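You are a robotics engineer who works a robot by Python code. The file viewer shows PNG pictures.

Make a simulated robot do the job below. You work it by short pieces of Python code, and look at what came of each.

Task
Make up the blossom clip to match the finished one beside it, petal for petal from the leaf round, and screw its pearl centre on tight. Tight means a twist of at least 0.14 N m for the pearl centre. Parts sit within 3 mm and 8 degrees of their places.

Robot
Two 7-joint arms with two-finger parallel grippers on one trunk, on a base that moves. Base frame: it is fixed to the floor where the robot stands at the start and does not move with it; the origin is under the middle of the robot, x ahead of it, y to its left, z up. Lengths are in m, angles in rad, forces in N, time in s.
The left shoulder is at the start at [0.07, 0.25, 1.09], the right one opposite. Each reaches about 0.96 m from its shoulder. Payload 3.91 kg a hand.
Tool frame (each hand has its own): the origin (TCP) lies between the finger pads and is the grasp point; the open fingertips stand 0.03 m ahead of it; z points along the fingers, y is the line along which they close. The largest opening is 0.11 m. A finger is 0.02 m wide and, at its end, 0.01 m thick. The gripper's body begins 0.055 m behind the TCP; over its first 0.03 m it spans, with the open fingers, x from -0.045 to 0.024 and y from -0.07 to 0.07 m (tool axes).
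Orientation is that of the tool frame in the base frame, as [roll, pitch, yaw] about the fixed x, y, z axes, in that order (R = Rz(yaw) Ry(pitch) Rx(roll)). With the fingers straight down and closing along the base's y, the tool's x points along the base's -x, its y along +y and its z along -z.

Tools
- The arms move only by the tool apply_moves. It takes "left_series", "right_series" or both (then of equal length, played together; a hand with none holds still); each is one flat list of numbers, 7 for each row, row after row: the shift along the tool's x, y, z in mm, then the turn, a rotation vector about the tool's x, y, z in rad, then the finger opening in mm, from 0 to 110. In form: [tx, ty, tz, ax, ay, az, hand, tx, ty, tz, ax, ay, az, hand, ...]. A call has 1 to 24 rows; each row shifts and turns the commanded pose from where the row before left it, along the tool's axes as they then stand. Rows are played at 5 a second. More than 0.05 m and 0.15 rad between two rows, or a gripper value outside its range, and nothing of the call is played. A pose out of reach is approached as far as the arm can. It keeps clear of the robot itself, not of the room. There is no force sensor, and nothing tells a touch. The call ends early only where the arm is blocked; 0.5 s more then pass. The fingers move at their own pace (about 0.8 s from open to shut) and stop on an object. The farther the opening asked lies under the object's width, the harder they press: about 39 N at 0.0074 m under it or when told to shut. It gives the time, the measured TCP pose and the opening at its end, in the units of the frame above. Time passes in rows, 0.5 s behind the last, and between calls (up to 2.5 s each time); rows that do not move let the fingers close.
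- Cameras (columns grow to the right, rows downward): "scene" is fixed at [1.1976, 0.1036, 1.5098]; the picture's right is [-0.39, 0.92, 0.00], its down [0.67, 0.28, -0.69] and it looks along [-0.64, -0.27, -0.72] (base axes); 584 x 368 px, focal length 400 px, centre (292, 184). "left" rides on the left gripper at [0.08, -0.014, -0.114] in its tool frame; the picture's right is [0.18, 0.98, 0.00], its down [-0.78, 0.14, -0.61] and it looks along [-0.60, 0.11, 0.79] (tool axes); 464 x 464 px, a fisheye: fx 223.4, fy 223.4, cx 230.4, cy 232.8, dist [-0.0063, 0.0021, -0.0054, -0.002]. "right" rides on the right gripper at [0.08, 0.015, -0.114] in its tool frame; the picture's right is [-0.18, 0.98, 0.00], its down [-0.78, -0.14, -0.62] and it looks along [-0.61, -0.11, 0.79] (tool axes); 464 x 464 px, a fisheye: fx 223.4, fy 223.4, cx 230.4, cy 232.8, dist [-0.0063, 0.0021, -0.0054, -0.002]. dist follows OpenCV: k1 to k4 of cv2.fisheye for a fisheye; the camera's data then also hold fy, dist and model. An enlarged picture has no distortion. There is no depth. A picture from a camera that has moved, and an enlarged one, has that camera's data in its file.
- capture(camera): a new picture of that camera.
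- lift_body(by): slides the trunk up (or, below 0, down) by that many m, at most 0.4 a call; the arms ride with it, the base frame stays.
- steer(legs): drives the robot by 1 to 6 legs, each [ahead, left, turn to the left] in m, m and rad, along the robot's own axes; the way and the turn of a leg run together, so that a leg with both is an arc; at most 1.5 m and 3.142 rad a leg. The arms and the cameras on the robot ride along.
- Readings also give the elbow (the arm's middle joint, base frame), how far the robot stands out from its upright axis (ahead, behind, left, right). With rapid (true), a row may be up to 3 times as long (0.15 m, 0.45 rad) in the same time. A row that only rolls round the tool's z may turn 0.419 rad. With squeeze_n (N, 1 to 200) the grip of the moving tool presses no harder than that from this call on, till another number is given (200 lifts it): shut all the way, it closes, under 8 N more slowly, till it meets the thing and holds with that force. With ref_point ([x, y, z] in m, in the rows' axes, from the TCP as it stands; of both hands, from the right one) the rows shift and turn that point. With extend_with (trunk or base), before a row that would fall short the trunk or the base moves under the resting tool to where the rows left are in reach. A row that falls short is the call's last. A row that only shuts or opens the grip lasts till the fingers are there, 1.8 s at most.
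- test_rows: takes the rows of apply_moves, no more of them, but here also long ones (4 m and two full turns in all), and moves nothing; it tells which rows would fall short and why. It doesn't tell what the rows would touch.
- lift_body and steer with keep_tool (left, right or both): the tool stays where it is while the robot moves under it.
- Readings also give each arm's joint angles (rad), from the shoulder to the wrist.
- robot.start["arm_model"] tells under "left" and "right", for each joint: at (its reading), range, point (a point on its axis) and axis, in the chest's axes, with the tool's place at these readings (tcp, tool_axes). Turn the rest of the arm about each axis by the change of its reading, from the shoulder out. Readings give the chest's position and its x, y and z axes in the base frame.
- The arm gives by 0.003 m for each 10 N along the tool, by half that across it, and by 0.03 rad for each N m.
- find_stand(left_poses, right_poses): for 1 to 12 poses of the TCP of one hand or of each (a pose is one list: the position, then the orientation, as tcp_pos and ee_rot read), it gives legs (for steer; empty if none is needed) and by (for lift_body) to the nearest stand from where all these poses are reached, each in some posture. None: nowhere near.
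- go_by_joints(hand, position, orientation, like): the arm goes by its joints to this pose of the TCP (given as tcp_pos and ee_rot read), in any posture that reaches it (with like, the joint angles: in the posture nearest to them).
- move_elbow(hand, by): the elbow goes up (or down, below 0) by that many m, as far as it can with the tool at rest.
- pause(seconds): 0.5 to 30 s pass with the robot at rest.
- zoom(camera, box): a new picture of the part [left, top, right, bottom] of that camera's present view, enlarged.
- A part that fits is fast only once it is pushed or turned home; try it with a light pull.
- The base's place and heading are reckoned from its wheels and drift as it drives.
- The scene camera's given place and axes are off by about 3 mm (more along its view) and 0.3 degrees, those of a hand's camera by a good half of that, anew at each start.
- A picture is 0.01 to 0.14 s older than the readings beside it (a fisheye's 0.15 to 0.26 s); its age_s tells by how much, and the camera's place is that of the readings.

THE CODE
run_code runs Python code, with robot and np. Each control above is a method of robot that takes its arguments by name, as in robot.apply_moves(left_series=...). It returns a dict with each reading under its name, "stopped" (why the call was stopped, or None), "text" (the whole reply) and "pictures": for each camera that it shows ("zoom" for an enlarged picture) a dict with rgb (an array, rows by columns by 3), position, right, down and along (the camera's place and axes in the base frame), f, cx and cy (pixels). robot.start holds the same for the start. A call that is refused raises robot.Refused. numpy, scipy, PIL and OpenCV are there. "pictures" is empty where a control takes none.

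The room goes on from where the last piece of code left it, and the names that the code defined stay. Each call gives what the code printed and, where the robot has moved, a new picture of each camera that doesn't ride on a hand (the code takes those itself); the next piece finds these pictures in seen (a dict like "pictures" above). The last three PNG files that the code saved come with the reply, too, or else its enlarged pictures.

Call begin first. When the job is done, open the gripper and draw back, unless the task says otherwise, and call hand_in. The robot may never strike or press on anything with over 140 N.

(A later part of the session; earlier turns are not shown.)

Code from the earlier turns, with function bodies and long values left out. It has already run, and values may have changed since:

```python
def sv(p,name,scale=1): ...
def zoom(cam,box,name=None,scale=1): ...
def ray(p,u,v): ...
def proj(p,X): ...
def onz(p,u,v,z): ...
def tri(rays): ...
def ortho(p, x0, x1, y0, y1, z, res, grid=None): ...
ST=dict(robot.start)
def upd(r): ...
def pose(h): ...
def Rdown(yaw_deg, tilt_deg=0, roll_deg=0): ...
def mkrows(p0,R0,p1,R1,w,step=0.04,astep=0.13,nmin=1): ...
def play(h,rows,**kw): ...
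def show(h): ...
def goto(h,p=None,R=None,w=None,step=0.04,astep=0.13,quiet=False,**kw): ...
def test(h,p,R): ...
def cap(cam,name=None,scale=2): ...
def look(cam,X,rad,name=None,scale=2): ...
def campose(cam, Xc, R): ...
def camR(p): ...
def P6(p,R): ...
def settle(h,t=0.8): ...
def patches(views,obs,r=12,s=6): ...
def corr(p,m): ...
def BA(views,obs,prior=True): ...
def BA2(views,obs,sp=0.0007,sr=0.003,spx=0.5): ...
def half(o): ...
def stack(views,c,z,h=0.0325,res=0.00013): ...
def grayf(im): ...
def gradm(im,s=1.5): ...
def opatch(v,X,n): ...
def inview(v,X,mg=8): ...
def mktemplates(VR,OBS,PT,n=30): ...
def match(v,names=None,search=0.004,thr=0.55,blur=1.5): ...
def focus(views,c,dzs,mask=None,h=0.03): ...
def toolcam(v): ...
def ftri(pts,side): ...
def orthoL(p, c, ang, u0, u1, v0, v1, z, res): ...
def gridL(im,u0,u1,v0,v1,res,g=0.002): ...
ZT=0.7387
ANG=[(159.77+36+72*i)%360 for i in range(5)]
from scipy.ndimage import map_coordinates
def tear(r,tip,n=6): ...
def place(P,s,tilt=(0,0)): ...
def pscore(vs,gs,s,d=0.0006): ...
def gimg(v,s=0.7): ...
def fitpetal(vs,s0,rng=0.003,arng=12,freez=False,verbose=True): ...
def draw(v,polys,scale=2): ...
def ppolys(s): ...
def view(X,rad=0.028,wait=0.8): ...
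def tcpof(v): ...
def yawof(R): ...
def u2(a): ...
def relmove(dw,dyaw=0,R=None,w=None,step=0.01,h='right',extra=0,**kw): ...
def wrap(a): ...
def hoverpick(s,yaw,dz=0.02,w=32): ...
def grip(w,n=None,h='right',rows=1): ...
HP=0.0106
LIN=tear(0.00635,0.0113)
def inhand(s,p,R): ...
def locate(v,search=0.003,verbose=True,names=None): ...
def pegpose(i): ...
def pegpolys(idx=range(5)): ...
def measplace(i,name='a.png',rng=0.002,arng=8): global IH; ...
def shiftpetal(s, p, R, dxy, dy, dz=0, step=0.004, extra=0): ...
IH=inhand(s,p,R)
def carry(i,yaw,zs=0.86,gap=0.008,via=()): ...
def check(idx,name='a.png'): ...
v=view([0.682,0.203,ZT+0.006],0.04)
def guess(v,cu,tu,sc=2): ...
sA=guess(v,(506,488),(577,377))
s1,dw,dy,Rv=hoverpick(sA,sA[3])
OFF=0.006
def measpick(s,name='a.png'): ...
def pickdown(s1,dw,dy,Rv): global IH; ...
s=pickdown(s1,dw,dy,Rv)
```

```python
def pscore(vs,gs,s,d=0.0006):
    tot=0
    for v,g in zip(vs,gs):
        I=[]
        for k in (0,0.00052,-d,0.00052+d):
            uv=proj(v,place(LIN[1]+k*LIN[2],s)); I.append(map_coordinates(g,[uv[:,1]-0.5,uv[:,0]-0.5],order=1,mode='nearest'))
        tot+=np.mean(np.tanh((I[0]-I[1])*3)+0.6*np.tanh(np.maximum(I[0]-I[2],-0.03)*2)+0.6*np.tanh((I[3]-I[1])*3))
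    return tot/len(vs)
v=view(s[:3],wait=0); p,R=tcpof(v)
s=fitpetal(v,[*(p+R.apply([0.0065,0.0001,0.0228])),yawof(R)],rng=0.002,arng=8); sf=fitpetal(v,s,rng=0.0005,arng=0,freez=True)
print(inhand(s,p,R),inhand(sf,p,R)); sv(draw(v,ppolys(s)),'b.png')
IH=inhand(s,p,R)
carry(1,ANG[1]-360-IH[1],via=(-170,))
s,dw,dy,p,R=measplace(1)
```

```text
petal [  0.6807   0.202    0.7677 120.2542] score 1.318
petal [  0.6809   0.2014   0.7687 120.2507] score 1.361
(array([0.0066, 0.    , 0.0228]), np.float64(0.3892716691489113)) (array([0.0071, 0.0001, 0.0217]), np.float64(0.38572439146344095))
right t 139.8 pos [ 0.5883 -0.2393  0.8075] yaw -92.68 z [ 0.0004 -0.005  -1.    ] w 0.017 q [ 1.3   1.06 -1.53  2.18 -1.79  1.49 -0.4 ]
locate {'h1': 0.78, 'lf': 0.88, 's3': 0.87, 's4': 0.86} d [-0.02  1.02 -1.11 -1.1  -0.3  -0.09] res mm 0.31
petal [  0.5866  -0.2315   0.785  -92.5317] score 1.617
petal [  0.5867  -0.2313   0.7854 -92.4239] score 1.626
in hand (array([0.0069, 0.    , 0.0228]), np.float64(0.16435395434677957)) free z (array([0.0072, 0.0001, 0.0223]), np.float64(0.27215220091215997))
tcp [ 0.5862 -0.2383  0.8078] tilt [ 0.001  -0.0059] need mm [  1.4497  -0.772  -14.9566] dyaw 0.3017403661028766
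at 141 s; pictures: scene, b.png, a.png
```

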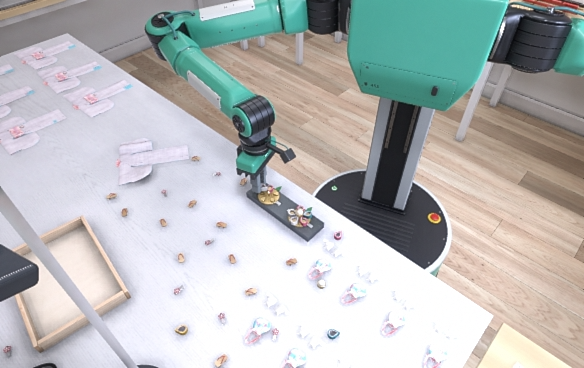

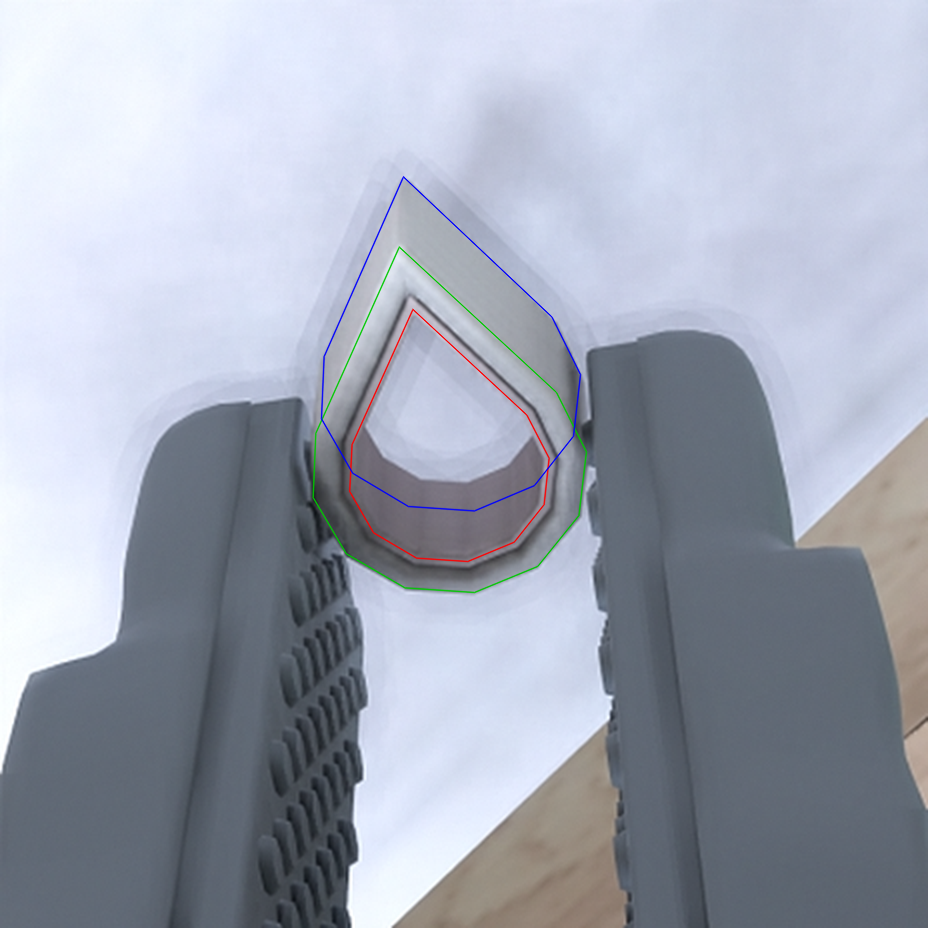

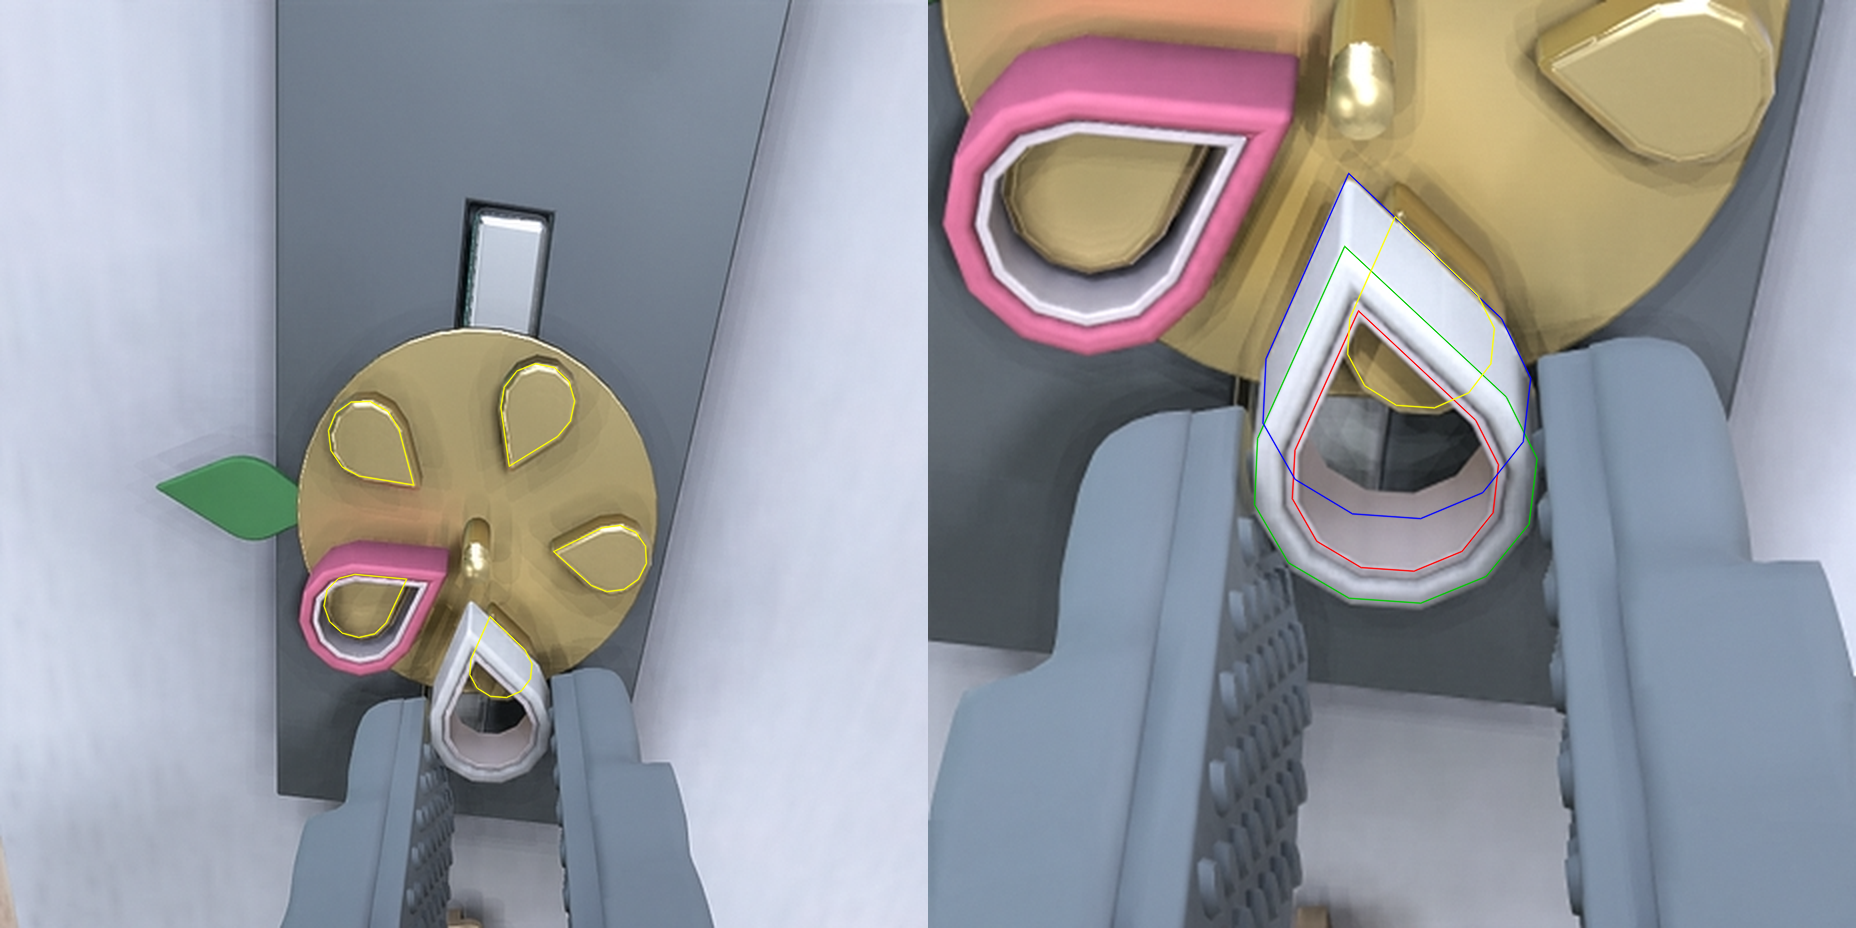

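```python
shiftpetal(s,p,R,dw,dy,dw[2]+0.0075,step=0.003,extra=1)
s,dw,dy,p,R=measplace(1)
if np.abs(dw[:2]).max()>0.0005:
    shiftpetal(s,p,R,dw,dy,0,step=0.003,extra=1)
    s,dw,dy,p,R=measplace(1)
```

```text
locate {'h1': 0.77, 'lf': 0.87, 's3': 0.87, 's4': 0.85} d [-1.3  -0.02  0.05  0.17 -1.15  0.01] res mm 0.19
petal [  0.5887  -0.231    0.7779 -91.9667] score 1.631
petal [  0.5888  -0.2306   0.7786 -91.9361] score 1.645
in hand (array([0.0068, 0.    , 0.0228]), np.float64(0.2087607409646921)) free z (array([0.0072, 0.0001, 0.0221]), np.float64(0.2392888103400992))
tcp [ 0.5884 -0.2377  0.8008] tilt [-0.0003 -0.0046] need mm [-0.6134 -1.3115 -7.9384] dyaw -0.26331726577768677
locate {'h1': 0.78, 'lf': 0.87, 's3': 0.88, 's4': 0.86} d [-0.82  0.34  0.7  -0.68 -0.8  -0.05] res mm 0.23
petal [  0.5887  -0.2327   0.7776 -92.6219] score 1.626
petal [  0.5889  -0.2322   0.7786 -92.4703] score 1.661
in hand (array([0.0068, 0.0001, 0.0228]), np.float64(0.099821476021134)) free z (array([0.0073, 0.0002, 0.0218]), np.float64(0.2513883409918094))
tcp [ 0.5884 -0.2394  0.8004] tilt [-0.0039 -0.0043] need mm [-0.654   0.4006 -7.5932] dyaw 0.3918665310363849
at 144 s; pictures: scene, a.png
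```

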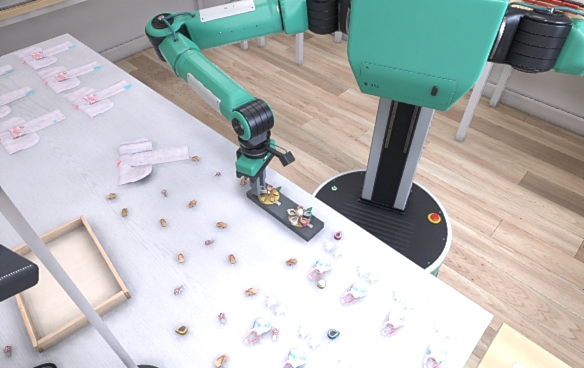

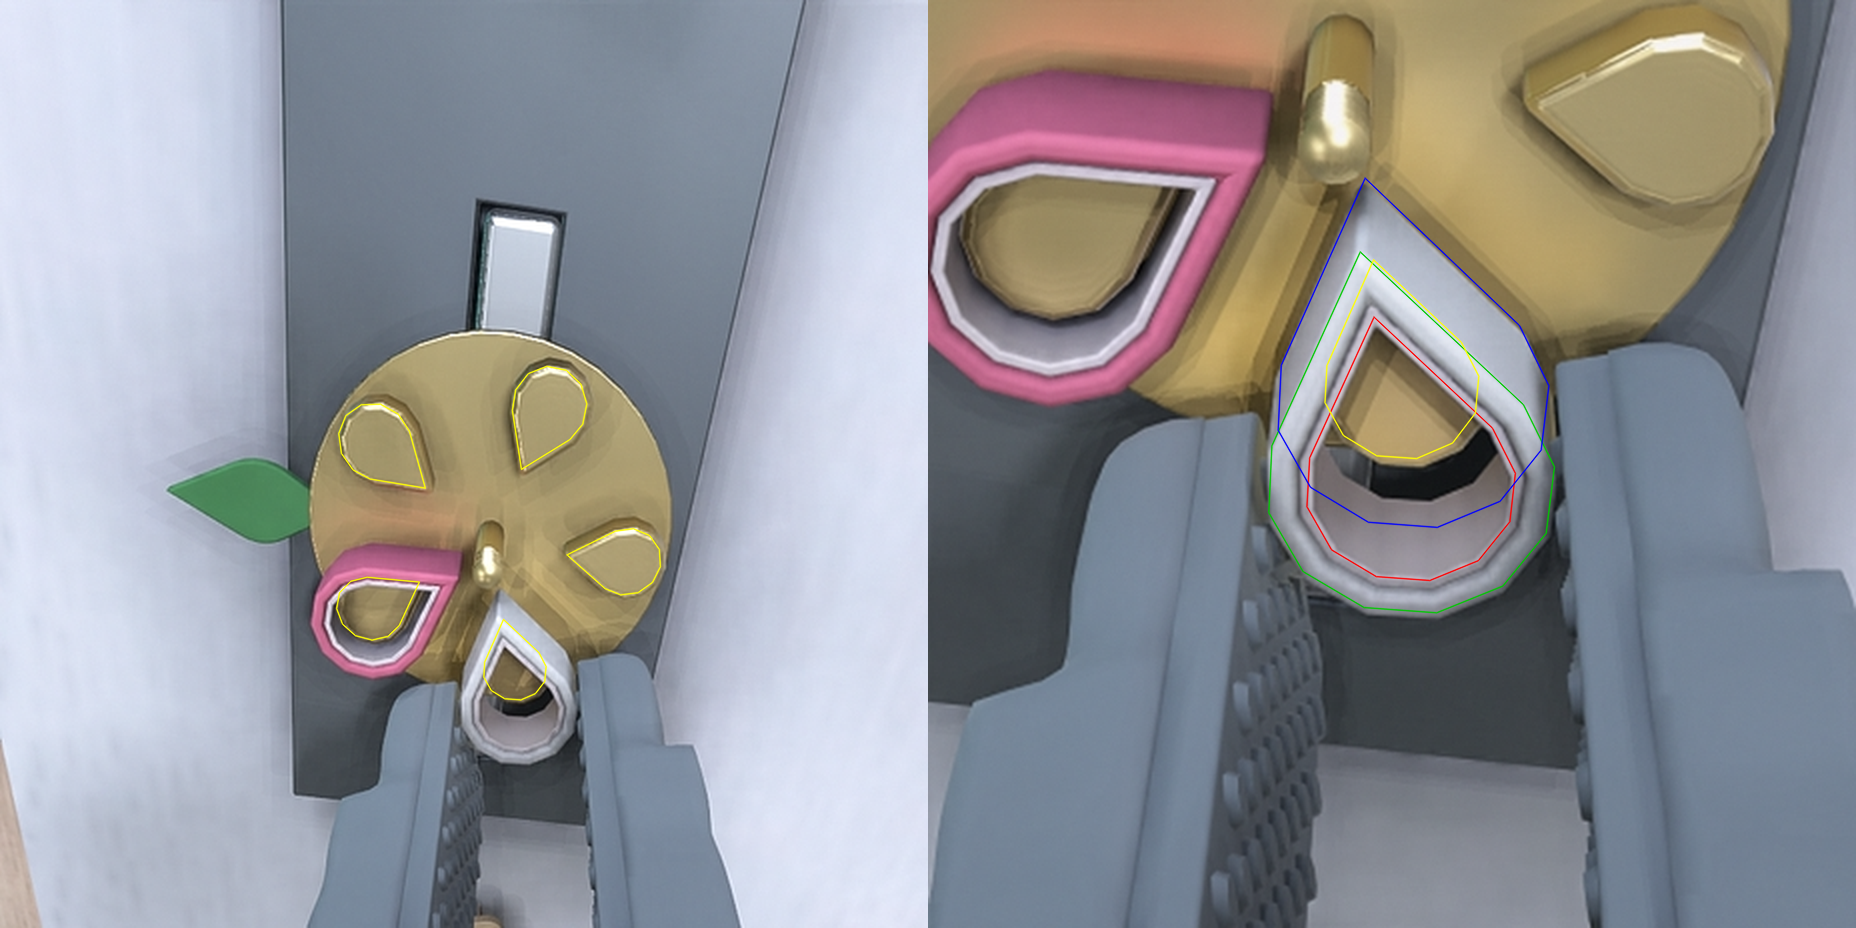

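```python
shiftpetal(s,p,R,[-0.0005,0.0002],0,-0.0015,step=0.001,extra=1)
s,dw,dy,p,R=measplace(1,'b.png')
if np.abs(dw[:2]).max()<0.0008:
    shiftpetal(s,p,R,dw*0.5,0,-0.0035,step=0.001,extra=1)
    s,dw,dy,p,R=measplace(1)
```

```text
locate {'h1': 0.78, 'lf': 0.88, 's3': 0.87, 's4': 0.86} d [-0.79 -0.2   0.07  0.4  -1.03  0.27] res mm 0.21
petal [  0.5876  -0.2328   0.7748 -92.4727] score 1.623
petal [  0.5877  -0.2323   0.7758 -92.5613] score 1.649
in hand (array([0.0068, 0.0001, 0.0228]), np.float64(0.22495798358087882)) free z (array([0.0073, 0.0002, 0.0218]), np.float64(0.13637731031417388))
tcp [ 0.5873 -0.2395  0.7976] tilt [-0.0037 -0.0037] need mm [ 0.4541  0.5418 -4.806 ] dyaw 0.24268976484836458
locate {'h1': 0.78, 'lf': 0.88, 's3': 0.88, 's4': 0.86} d [-0.58 -0.27  0.09  0.32 -0.4  -0.18] res mm 0.16
petal [  0.5884  -0.2323   0.7732 -92.5298] score 1.618
petal [  0.5885  -0.232    0.7738 -92.4364] score 1.629
in hand (array([0.0068, 0.0001, 0.0228]), np.float64(0.15945308307783534)) free z (array([0.0072, 0.0001, 0.0222]), np.float64(0.2528587724331999))
tcp [ 0.5881 -0.239   0.796 ] tilt [-0.0026 -0.0044] need mm [-0.2972  0.0025 -3.1775] dyaw 0.29985346684497927
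at 148 s; pictures: scene, b.png, a.png
```

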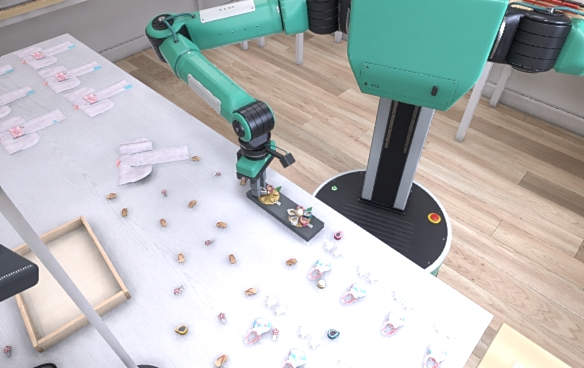

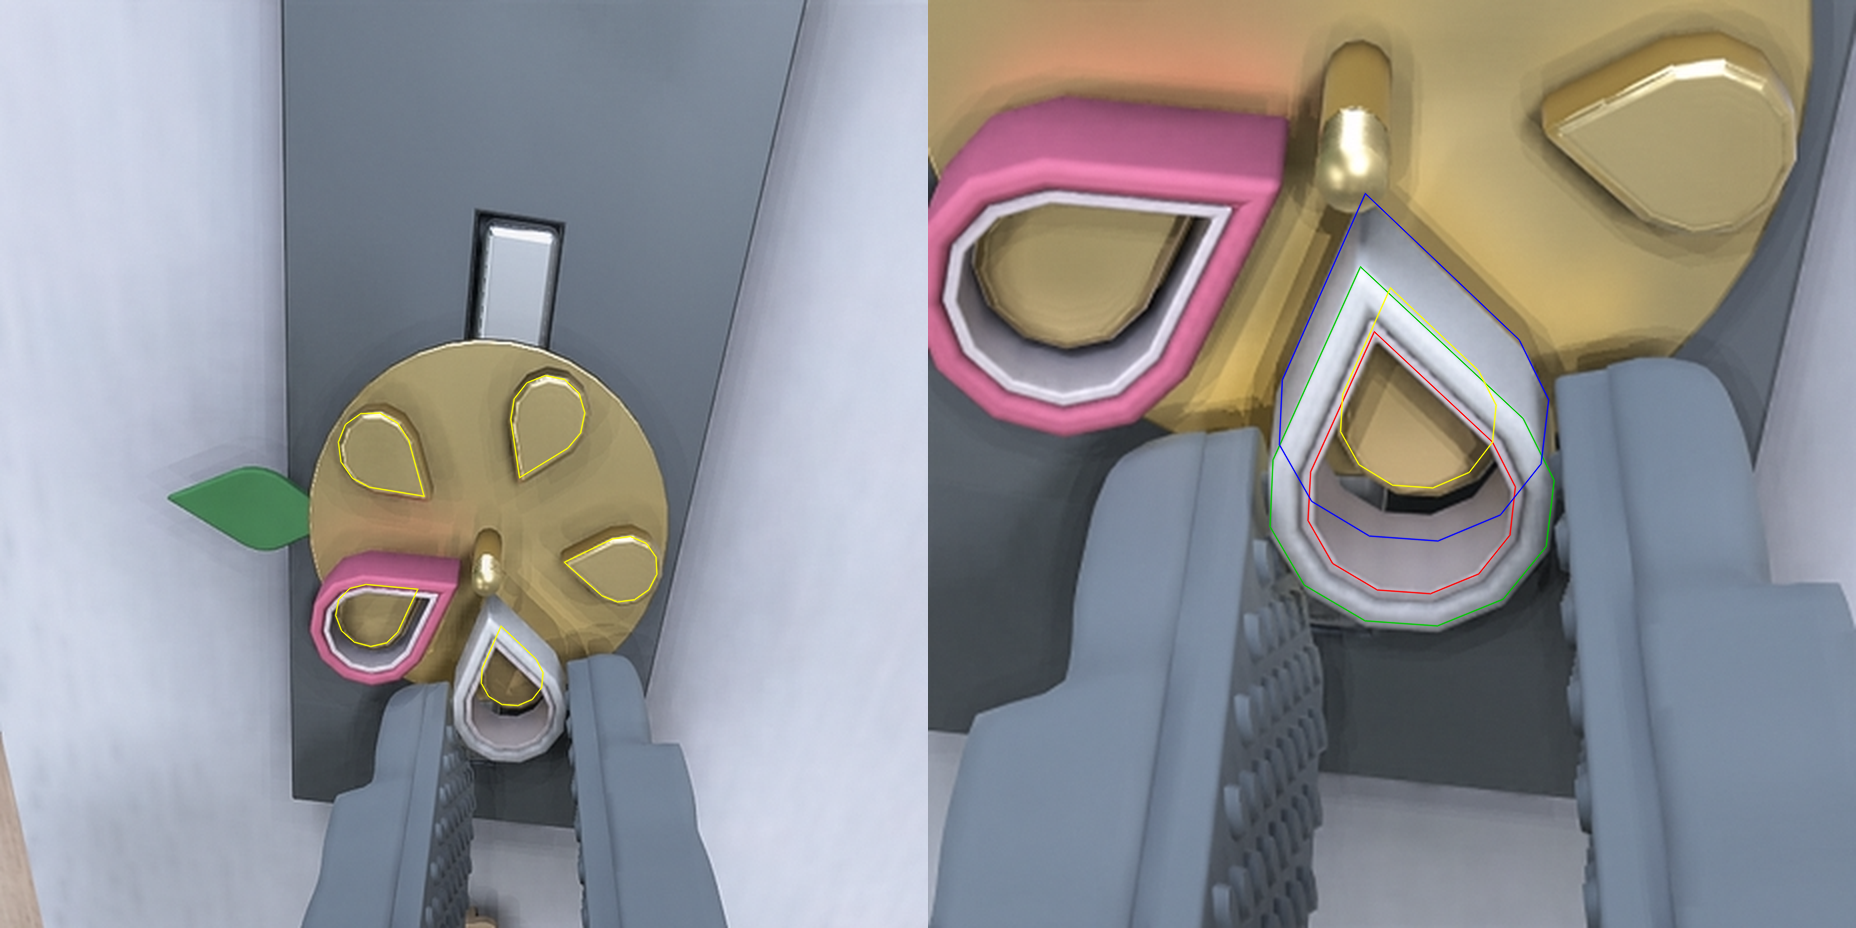

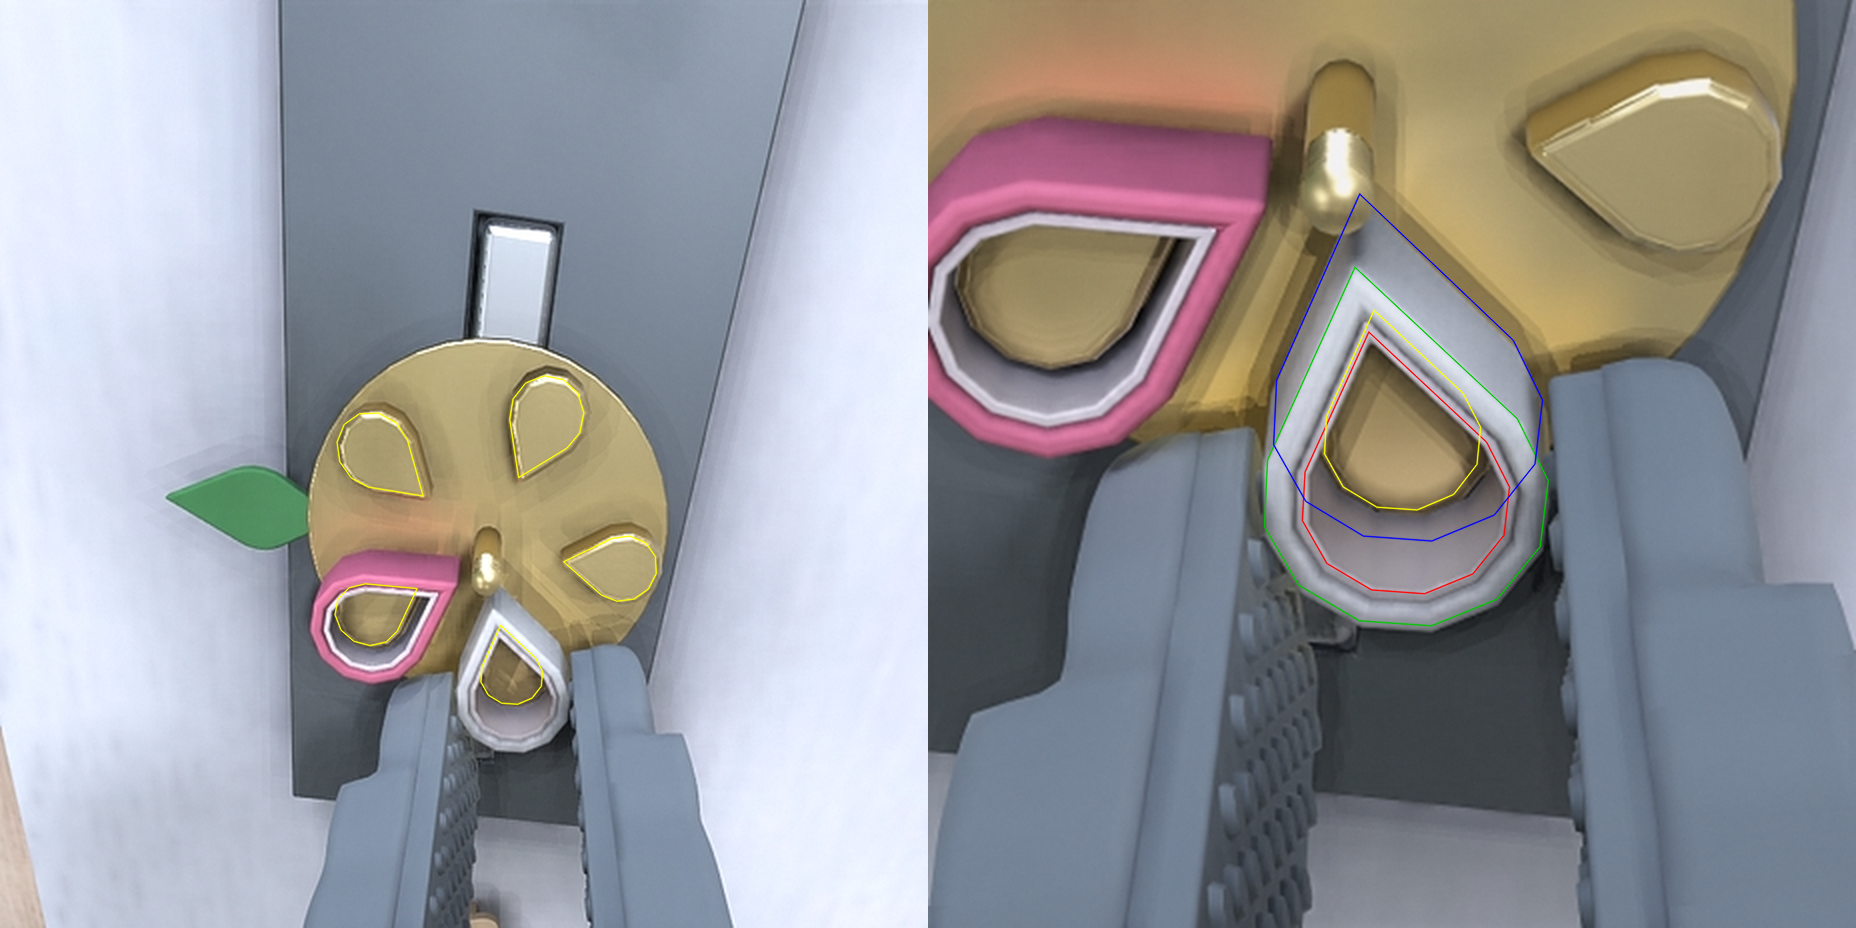

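```python
shiftpetal(s,p,R,[0,0],0,dw[2]-0.0012,step=0.001,extra=1)
s,dw,dy,p,R=measplace(1,'b.png')
if dw[2]>-0.0006:
    grip(23); settle('right',0.5)
    relmove([0,0,0.03],0,R,step=0.006)
    v=check([0,1])
```

```text
locate {'h1': 0.77, 'lf': 0.87, 's3': 0.86, 's4': 0.86} d [ 0.23  0.41  0.89 -0.66  1.2  -1.14] res mm 0.66
petal [  0.588   -0.2323   0.7678 -92.4472] score 1.634
petal [  0.5881  -0.2317   0.7689 -92.4382] score 1.666
in hand (array([0.0067, 0.0001, 0.0228]), np.float64(0.14963724353782482)) free z (array([0.0073, 0.0002, 0.0217]), np.float64(0.15867472210806))
tcp [ 0.5877 -0.2389  0.7907] tilt [-0.0024 -0.0053] need mm [0.0745 0.0244 2.1795] dyaw 0.21725420242171367
width 0.023
locate {'h1': 0.78, 'lf': 0.87, 's1': 0.79, 's2': 0.83, 's3': 0.86, 's4': 0.86} d [-0.03  0.33  0.57 -0.22  0.3  -0.92] res mm 0.49
0 off mm [0.63 0.41] deg -0.3 | free [1.11 1.15 2.13]
1 off mm [0.15 0.99] deg 0.1 | free [ 0.12  0.88 -0.25]
at 153 s; pictures: scene, b.png, a.png
```

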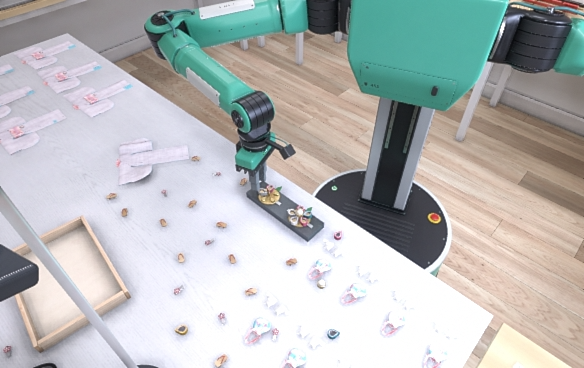

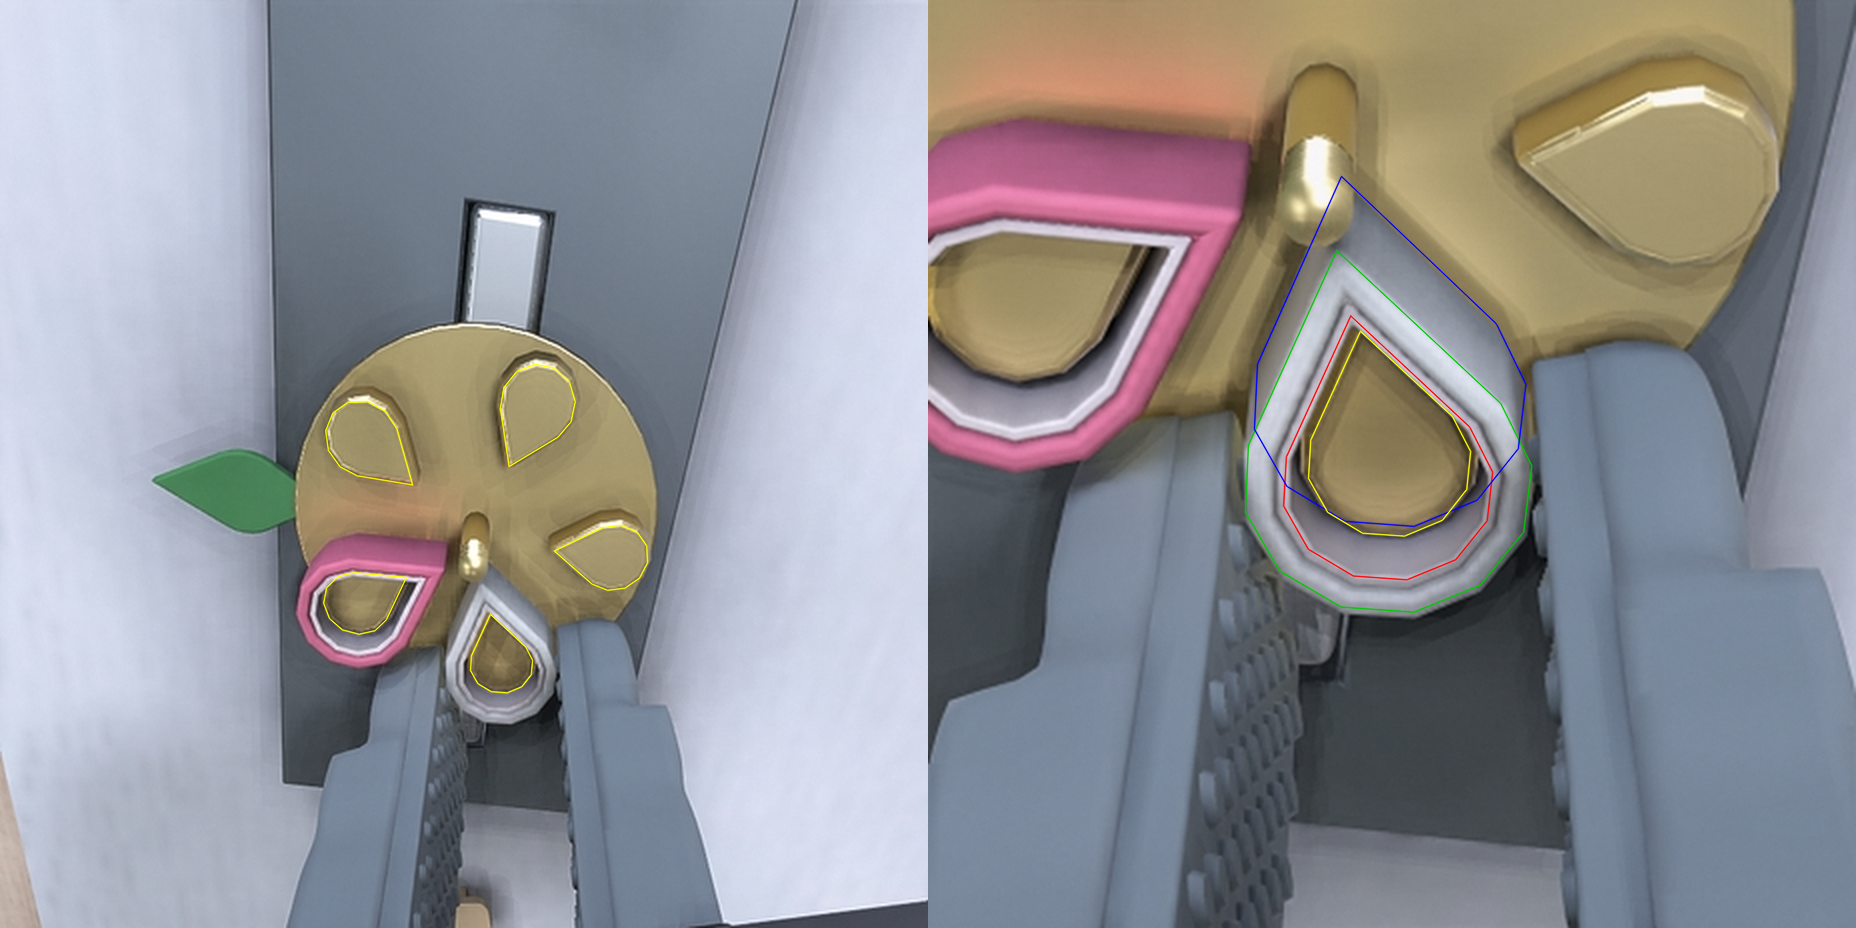

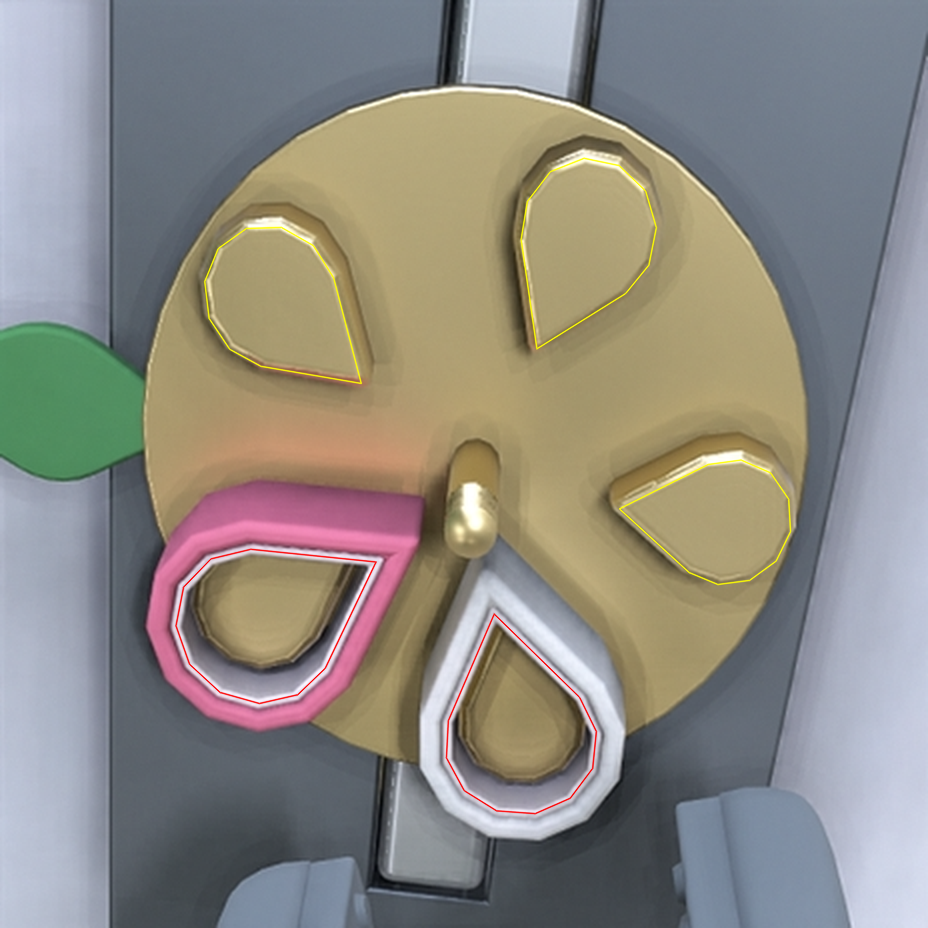

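```python
goto('right',[0.588,-0.24,0.88],quiet=True)
K=[]
goto('right',campose('right',[0.60,-0.60,1.02],Rdown(-90)),Rdown(-90),w=60)
v=view([0.60,-0.60,ZT],0.14); K.append(v)
sv(ortho(v,0.47,0.73,-0.74,-0.46,ZT+0.002,0.0003,0.02),'a.png')
goto('right',[0.635,-0.53,0.83],Rdown(-90,25))
v=view([0.635,-0.565,ZT+0.005],0.045); K.append(v); sv(v,'b.png',2)
goto('right',[0.60,-0.535,0.81],Rdown(-45,35))
v=view([0.635,-0.565,ZT+0.005],0.045); K.append(v); sv(v,'c.png',2)
```

```text
right t 157.3 pos [ 0.5881 -0.6802  0.9017] yaw -89.87 z [ 0.0016  0.006  -1.    ] w 0.0599 q [ 1.3   1.57 -1.3   1.48 -1.57  1.57 -1.68]
right t 159.6 pos [ 0.6354 -0.5249  0.8283] yaw -90.21 z [-0.0054 -0.4223 -0.9064] w 0.0599 q [ 1.19  1.34 -1.37  1.86 -2.08  1.65 -1.04]
right t 162.1 pos [ 0.5979 -0.5398  0.8119] yaw -44.91 z [ 0.406  -0.41   -0.8168] w 0.0599 q [ 1.07  1.6  -1.44  2.11 -2.42  1.16 -1.58]
at 163 s; pictures: scene, a.png, b.png, c.png
```

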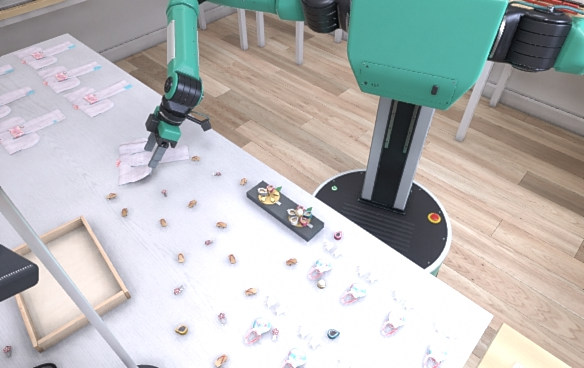

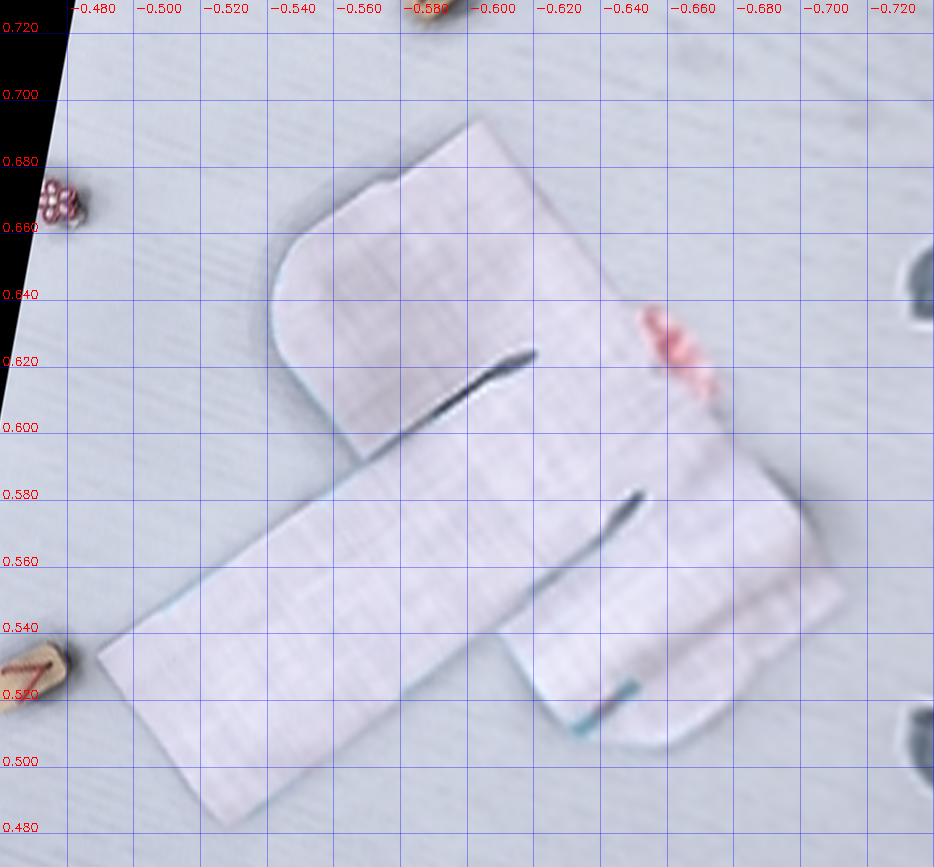

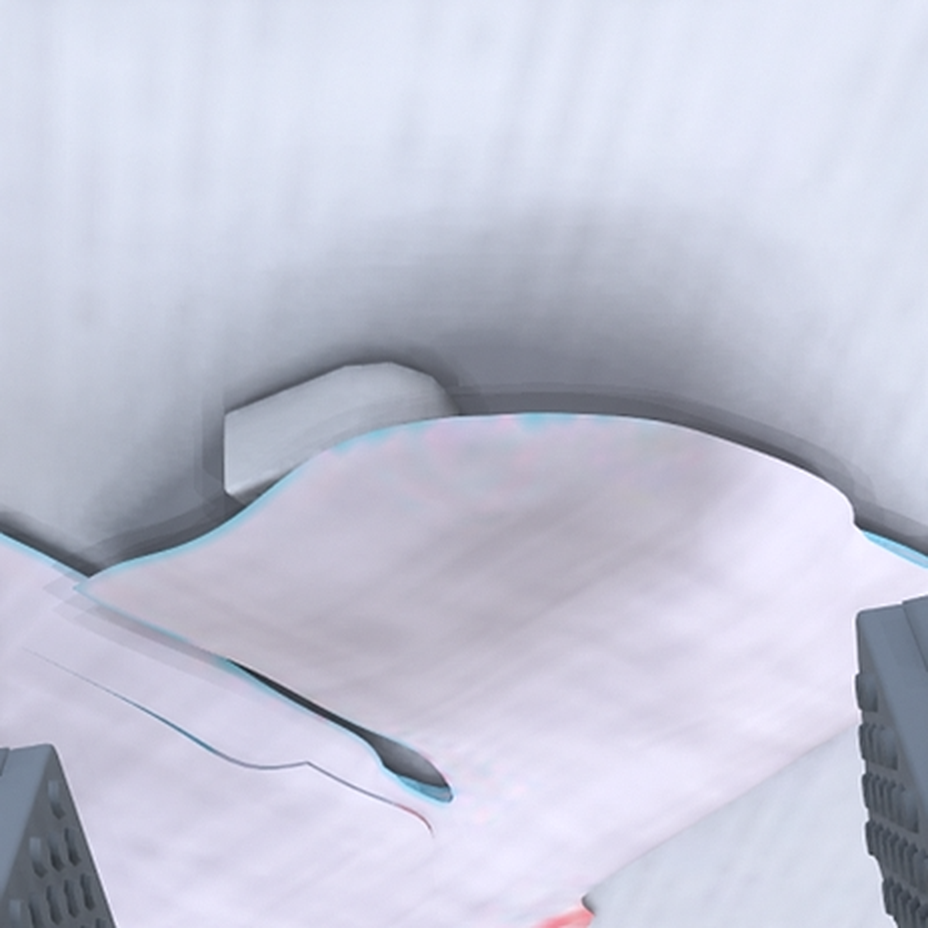

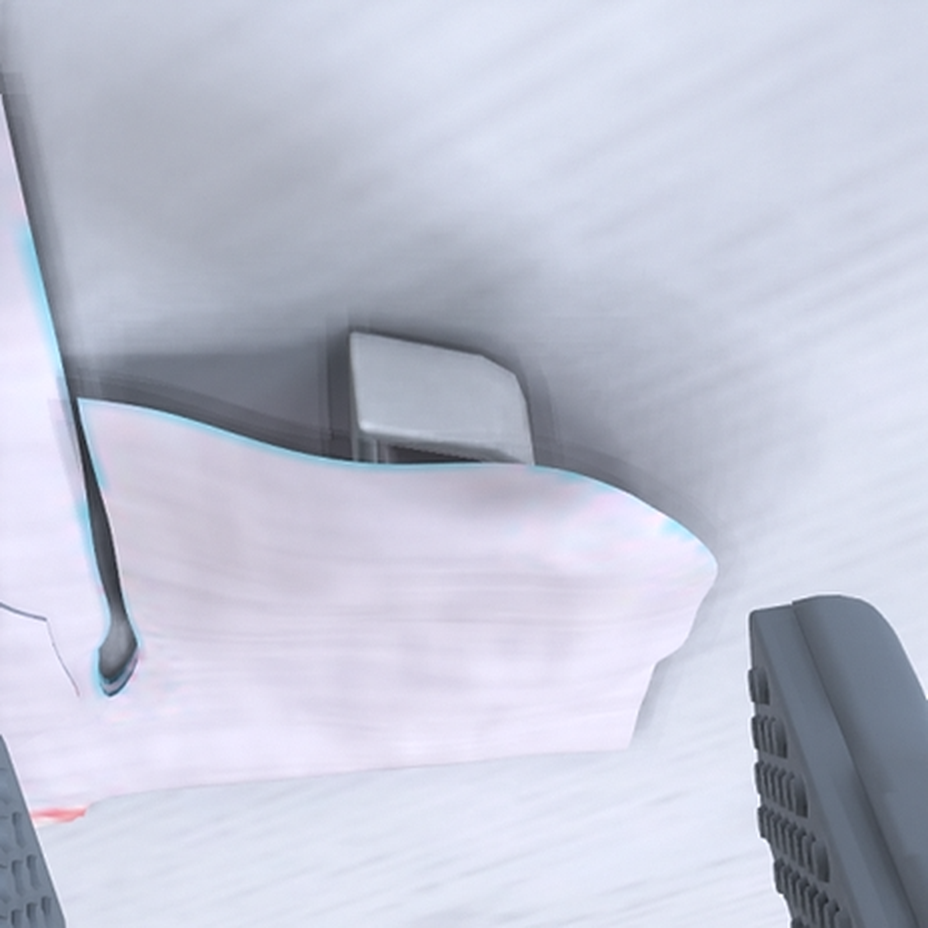

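```python
print(tri([ray(K[1],225/2,413/2),ray(K[2],352/2,332/2)]),tri([ray(K[1],226/2,490/2),ray(K[2],358/2,430/2)]))
print('sleeve corner',tri([ray(K[1],76/2,587/2),ray(K[2],79/2,399/2)]),'slit end',tri([ray(K[1],450/2,798/2),ray(K[2],110/2,695/2)]))
test('right',[0.52,-0.56,0.80],Rdown(-50,50))
r=goto('right',[0.58,-0.55,0.84],Rdown(-50,45))
r=goto('right',[0.52,-0.56,0.81],Rdown(-50,50),w=110)
v=view([0.535,-0.655,ZT+0.005],0.055); K.append(v); sv(v,'a.png',2)
v=view([0.63,-0.565,ZT+0.005],0.055); K.append(v); sv(v,'b.png',2)
cap('right','c.png')
```

```text
(array([ 0.6129, -0.5525,  0.7403]), [0.26, 0.26]) (array([ 0.6128, -0.5528,  0.7505]), [0.49, 0.49])
sleeve corner (array([ 0.5924, -0.5676,  0.7451]), [0.21, 0.21]) slit end (array([ 0.6238, -0.6191,  0.7421]), [0.33, 0.33])
right hand would fall short: row 1 (row 1: joint 5 at its end (1 is at the shoulder); short by 0.007 m and 0.017 rad; another posture of the arm reaches the last pose; with extend_with the robot looks for a place from which the rows are in reach)
right t 163.9 pos [ 0.5807 -0.5498  0.8393] yaw -49.53 z [ 0.4634 -0.5366 -0.7052] w 0.0599 q [ 1.05  1.66 -1.45  2.2  -2.62  1.24 -1.4 ]
right t 165.0 pos [ 0.5228 -0.5602  0.8094] yaw -50.54 z [ 0.4801 -0.5889 -0.6501] w 0.1097 q [ 1.01  1.75 -1.61  2.29 -2.86  1.21 -1.22]
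at 167 s; pictures: scene, a.png, b.png, c.png
```

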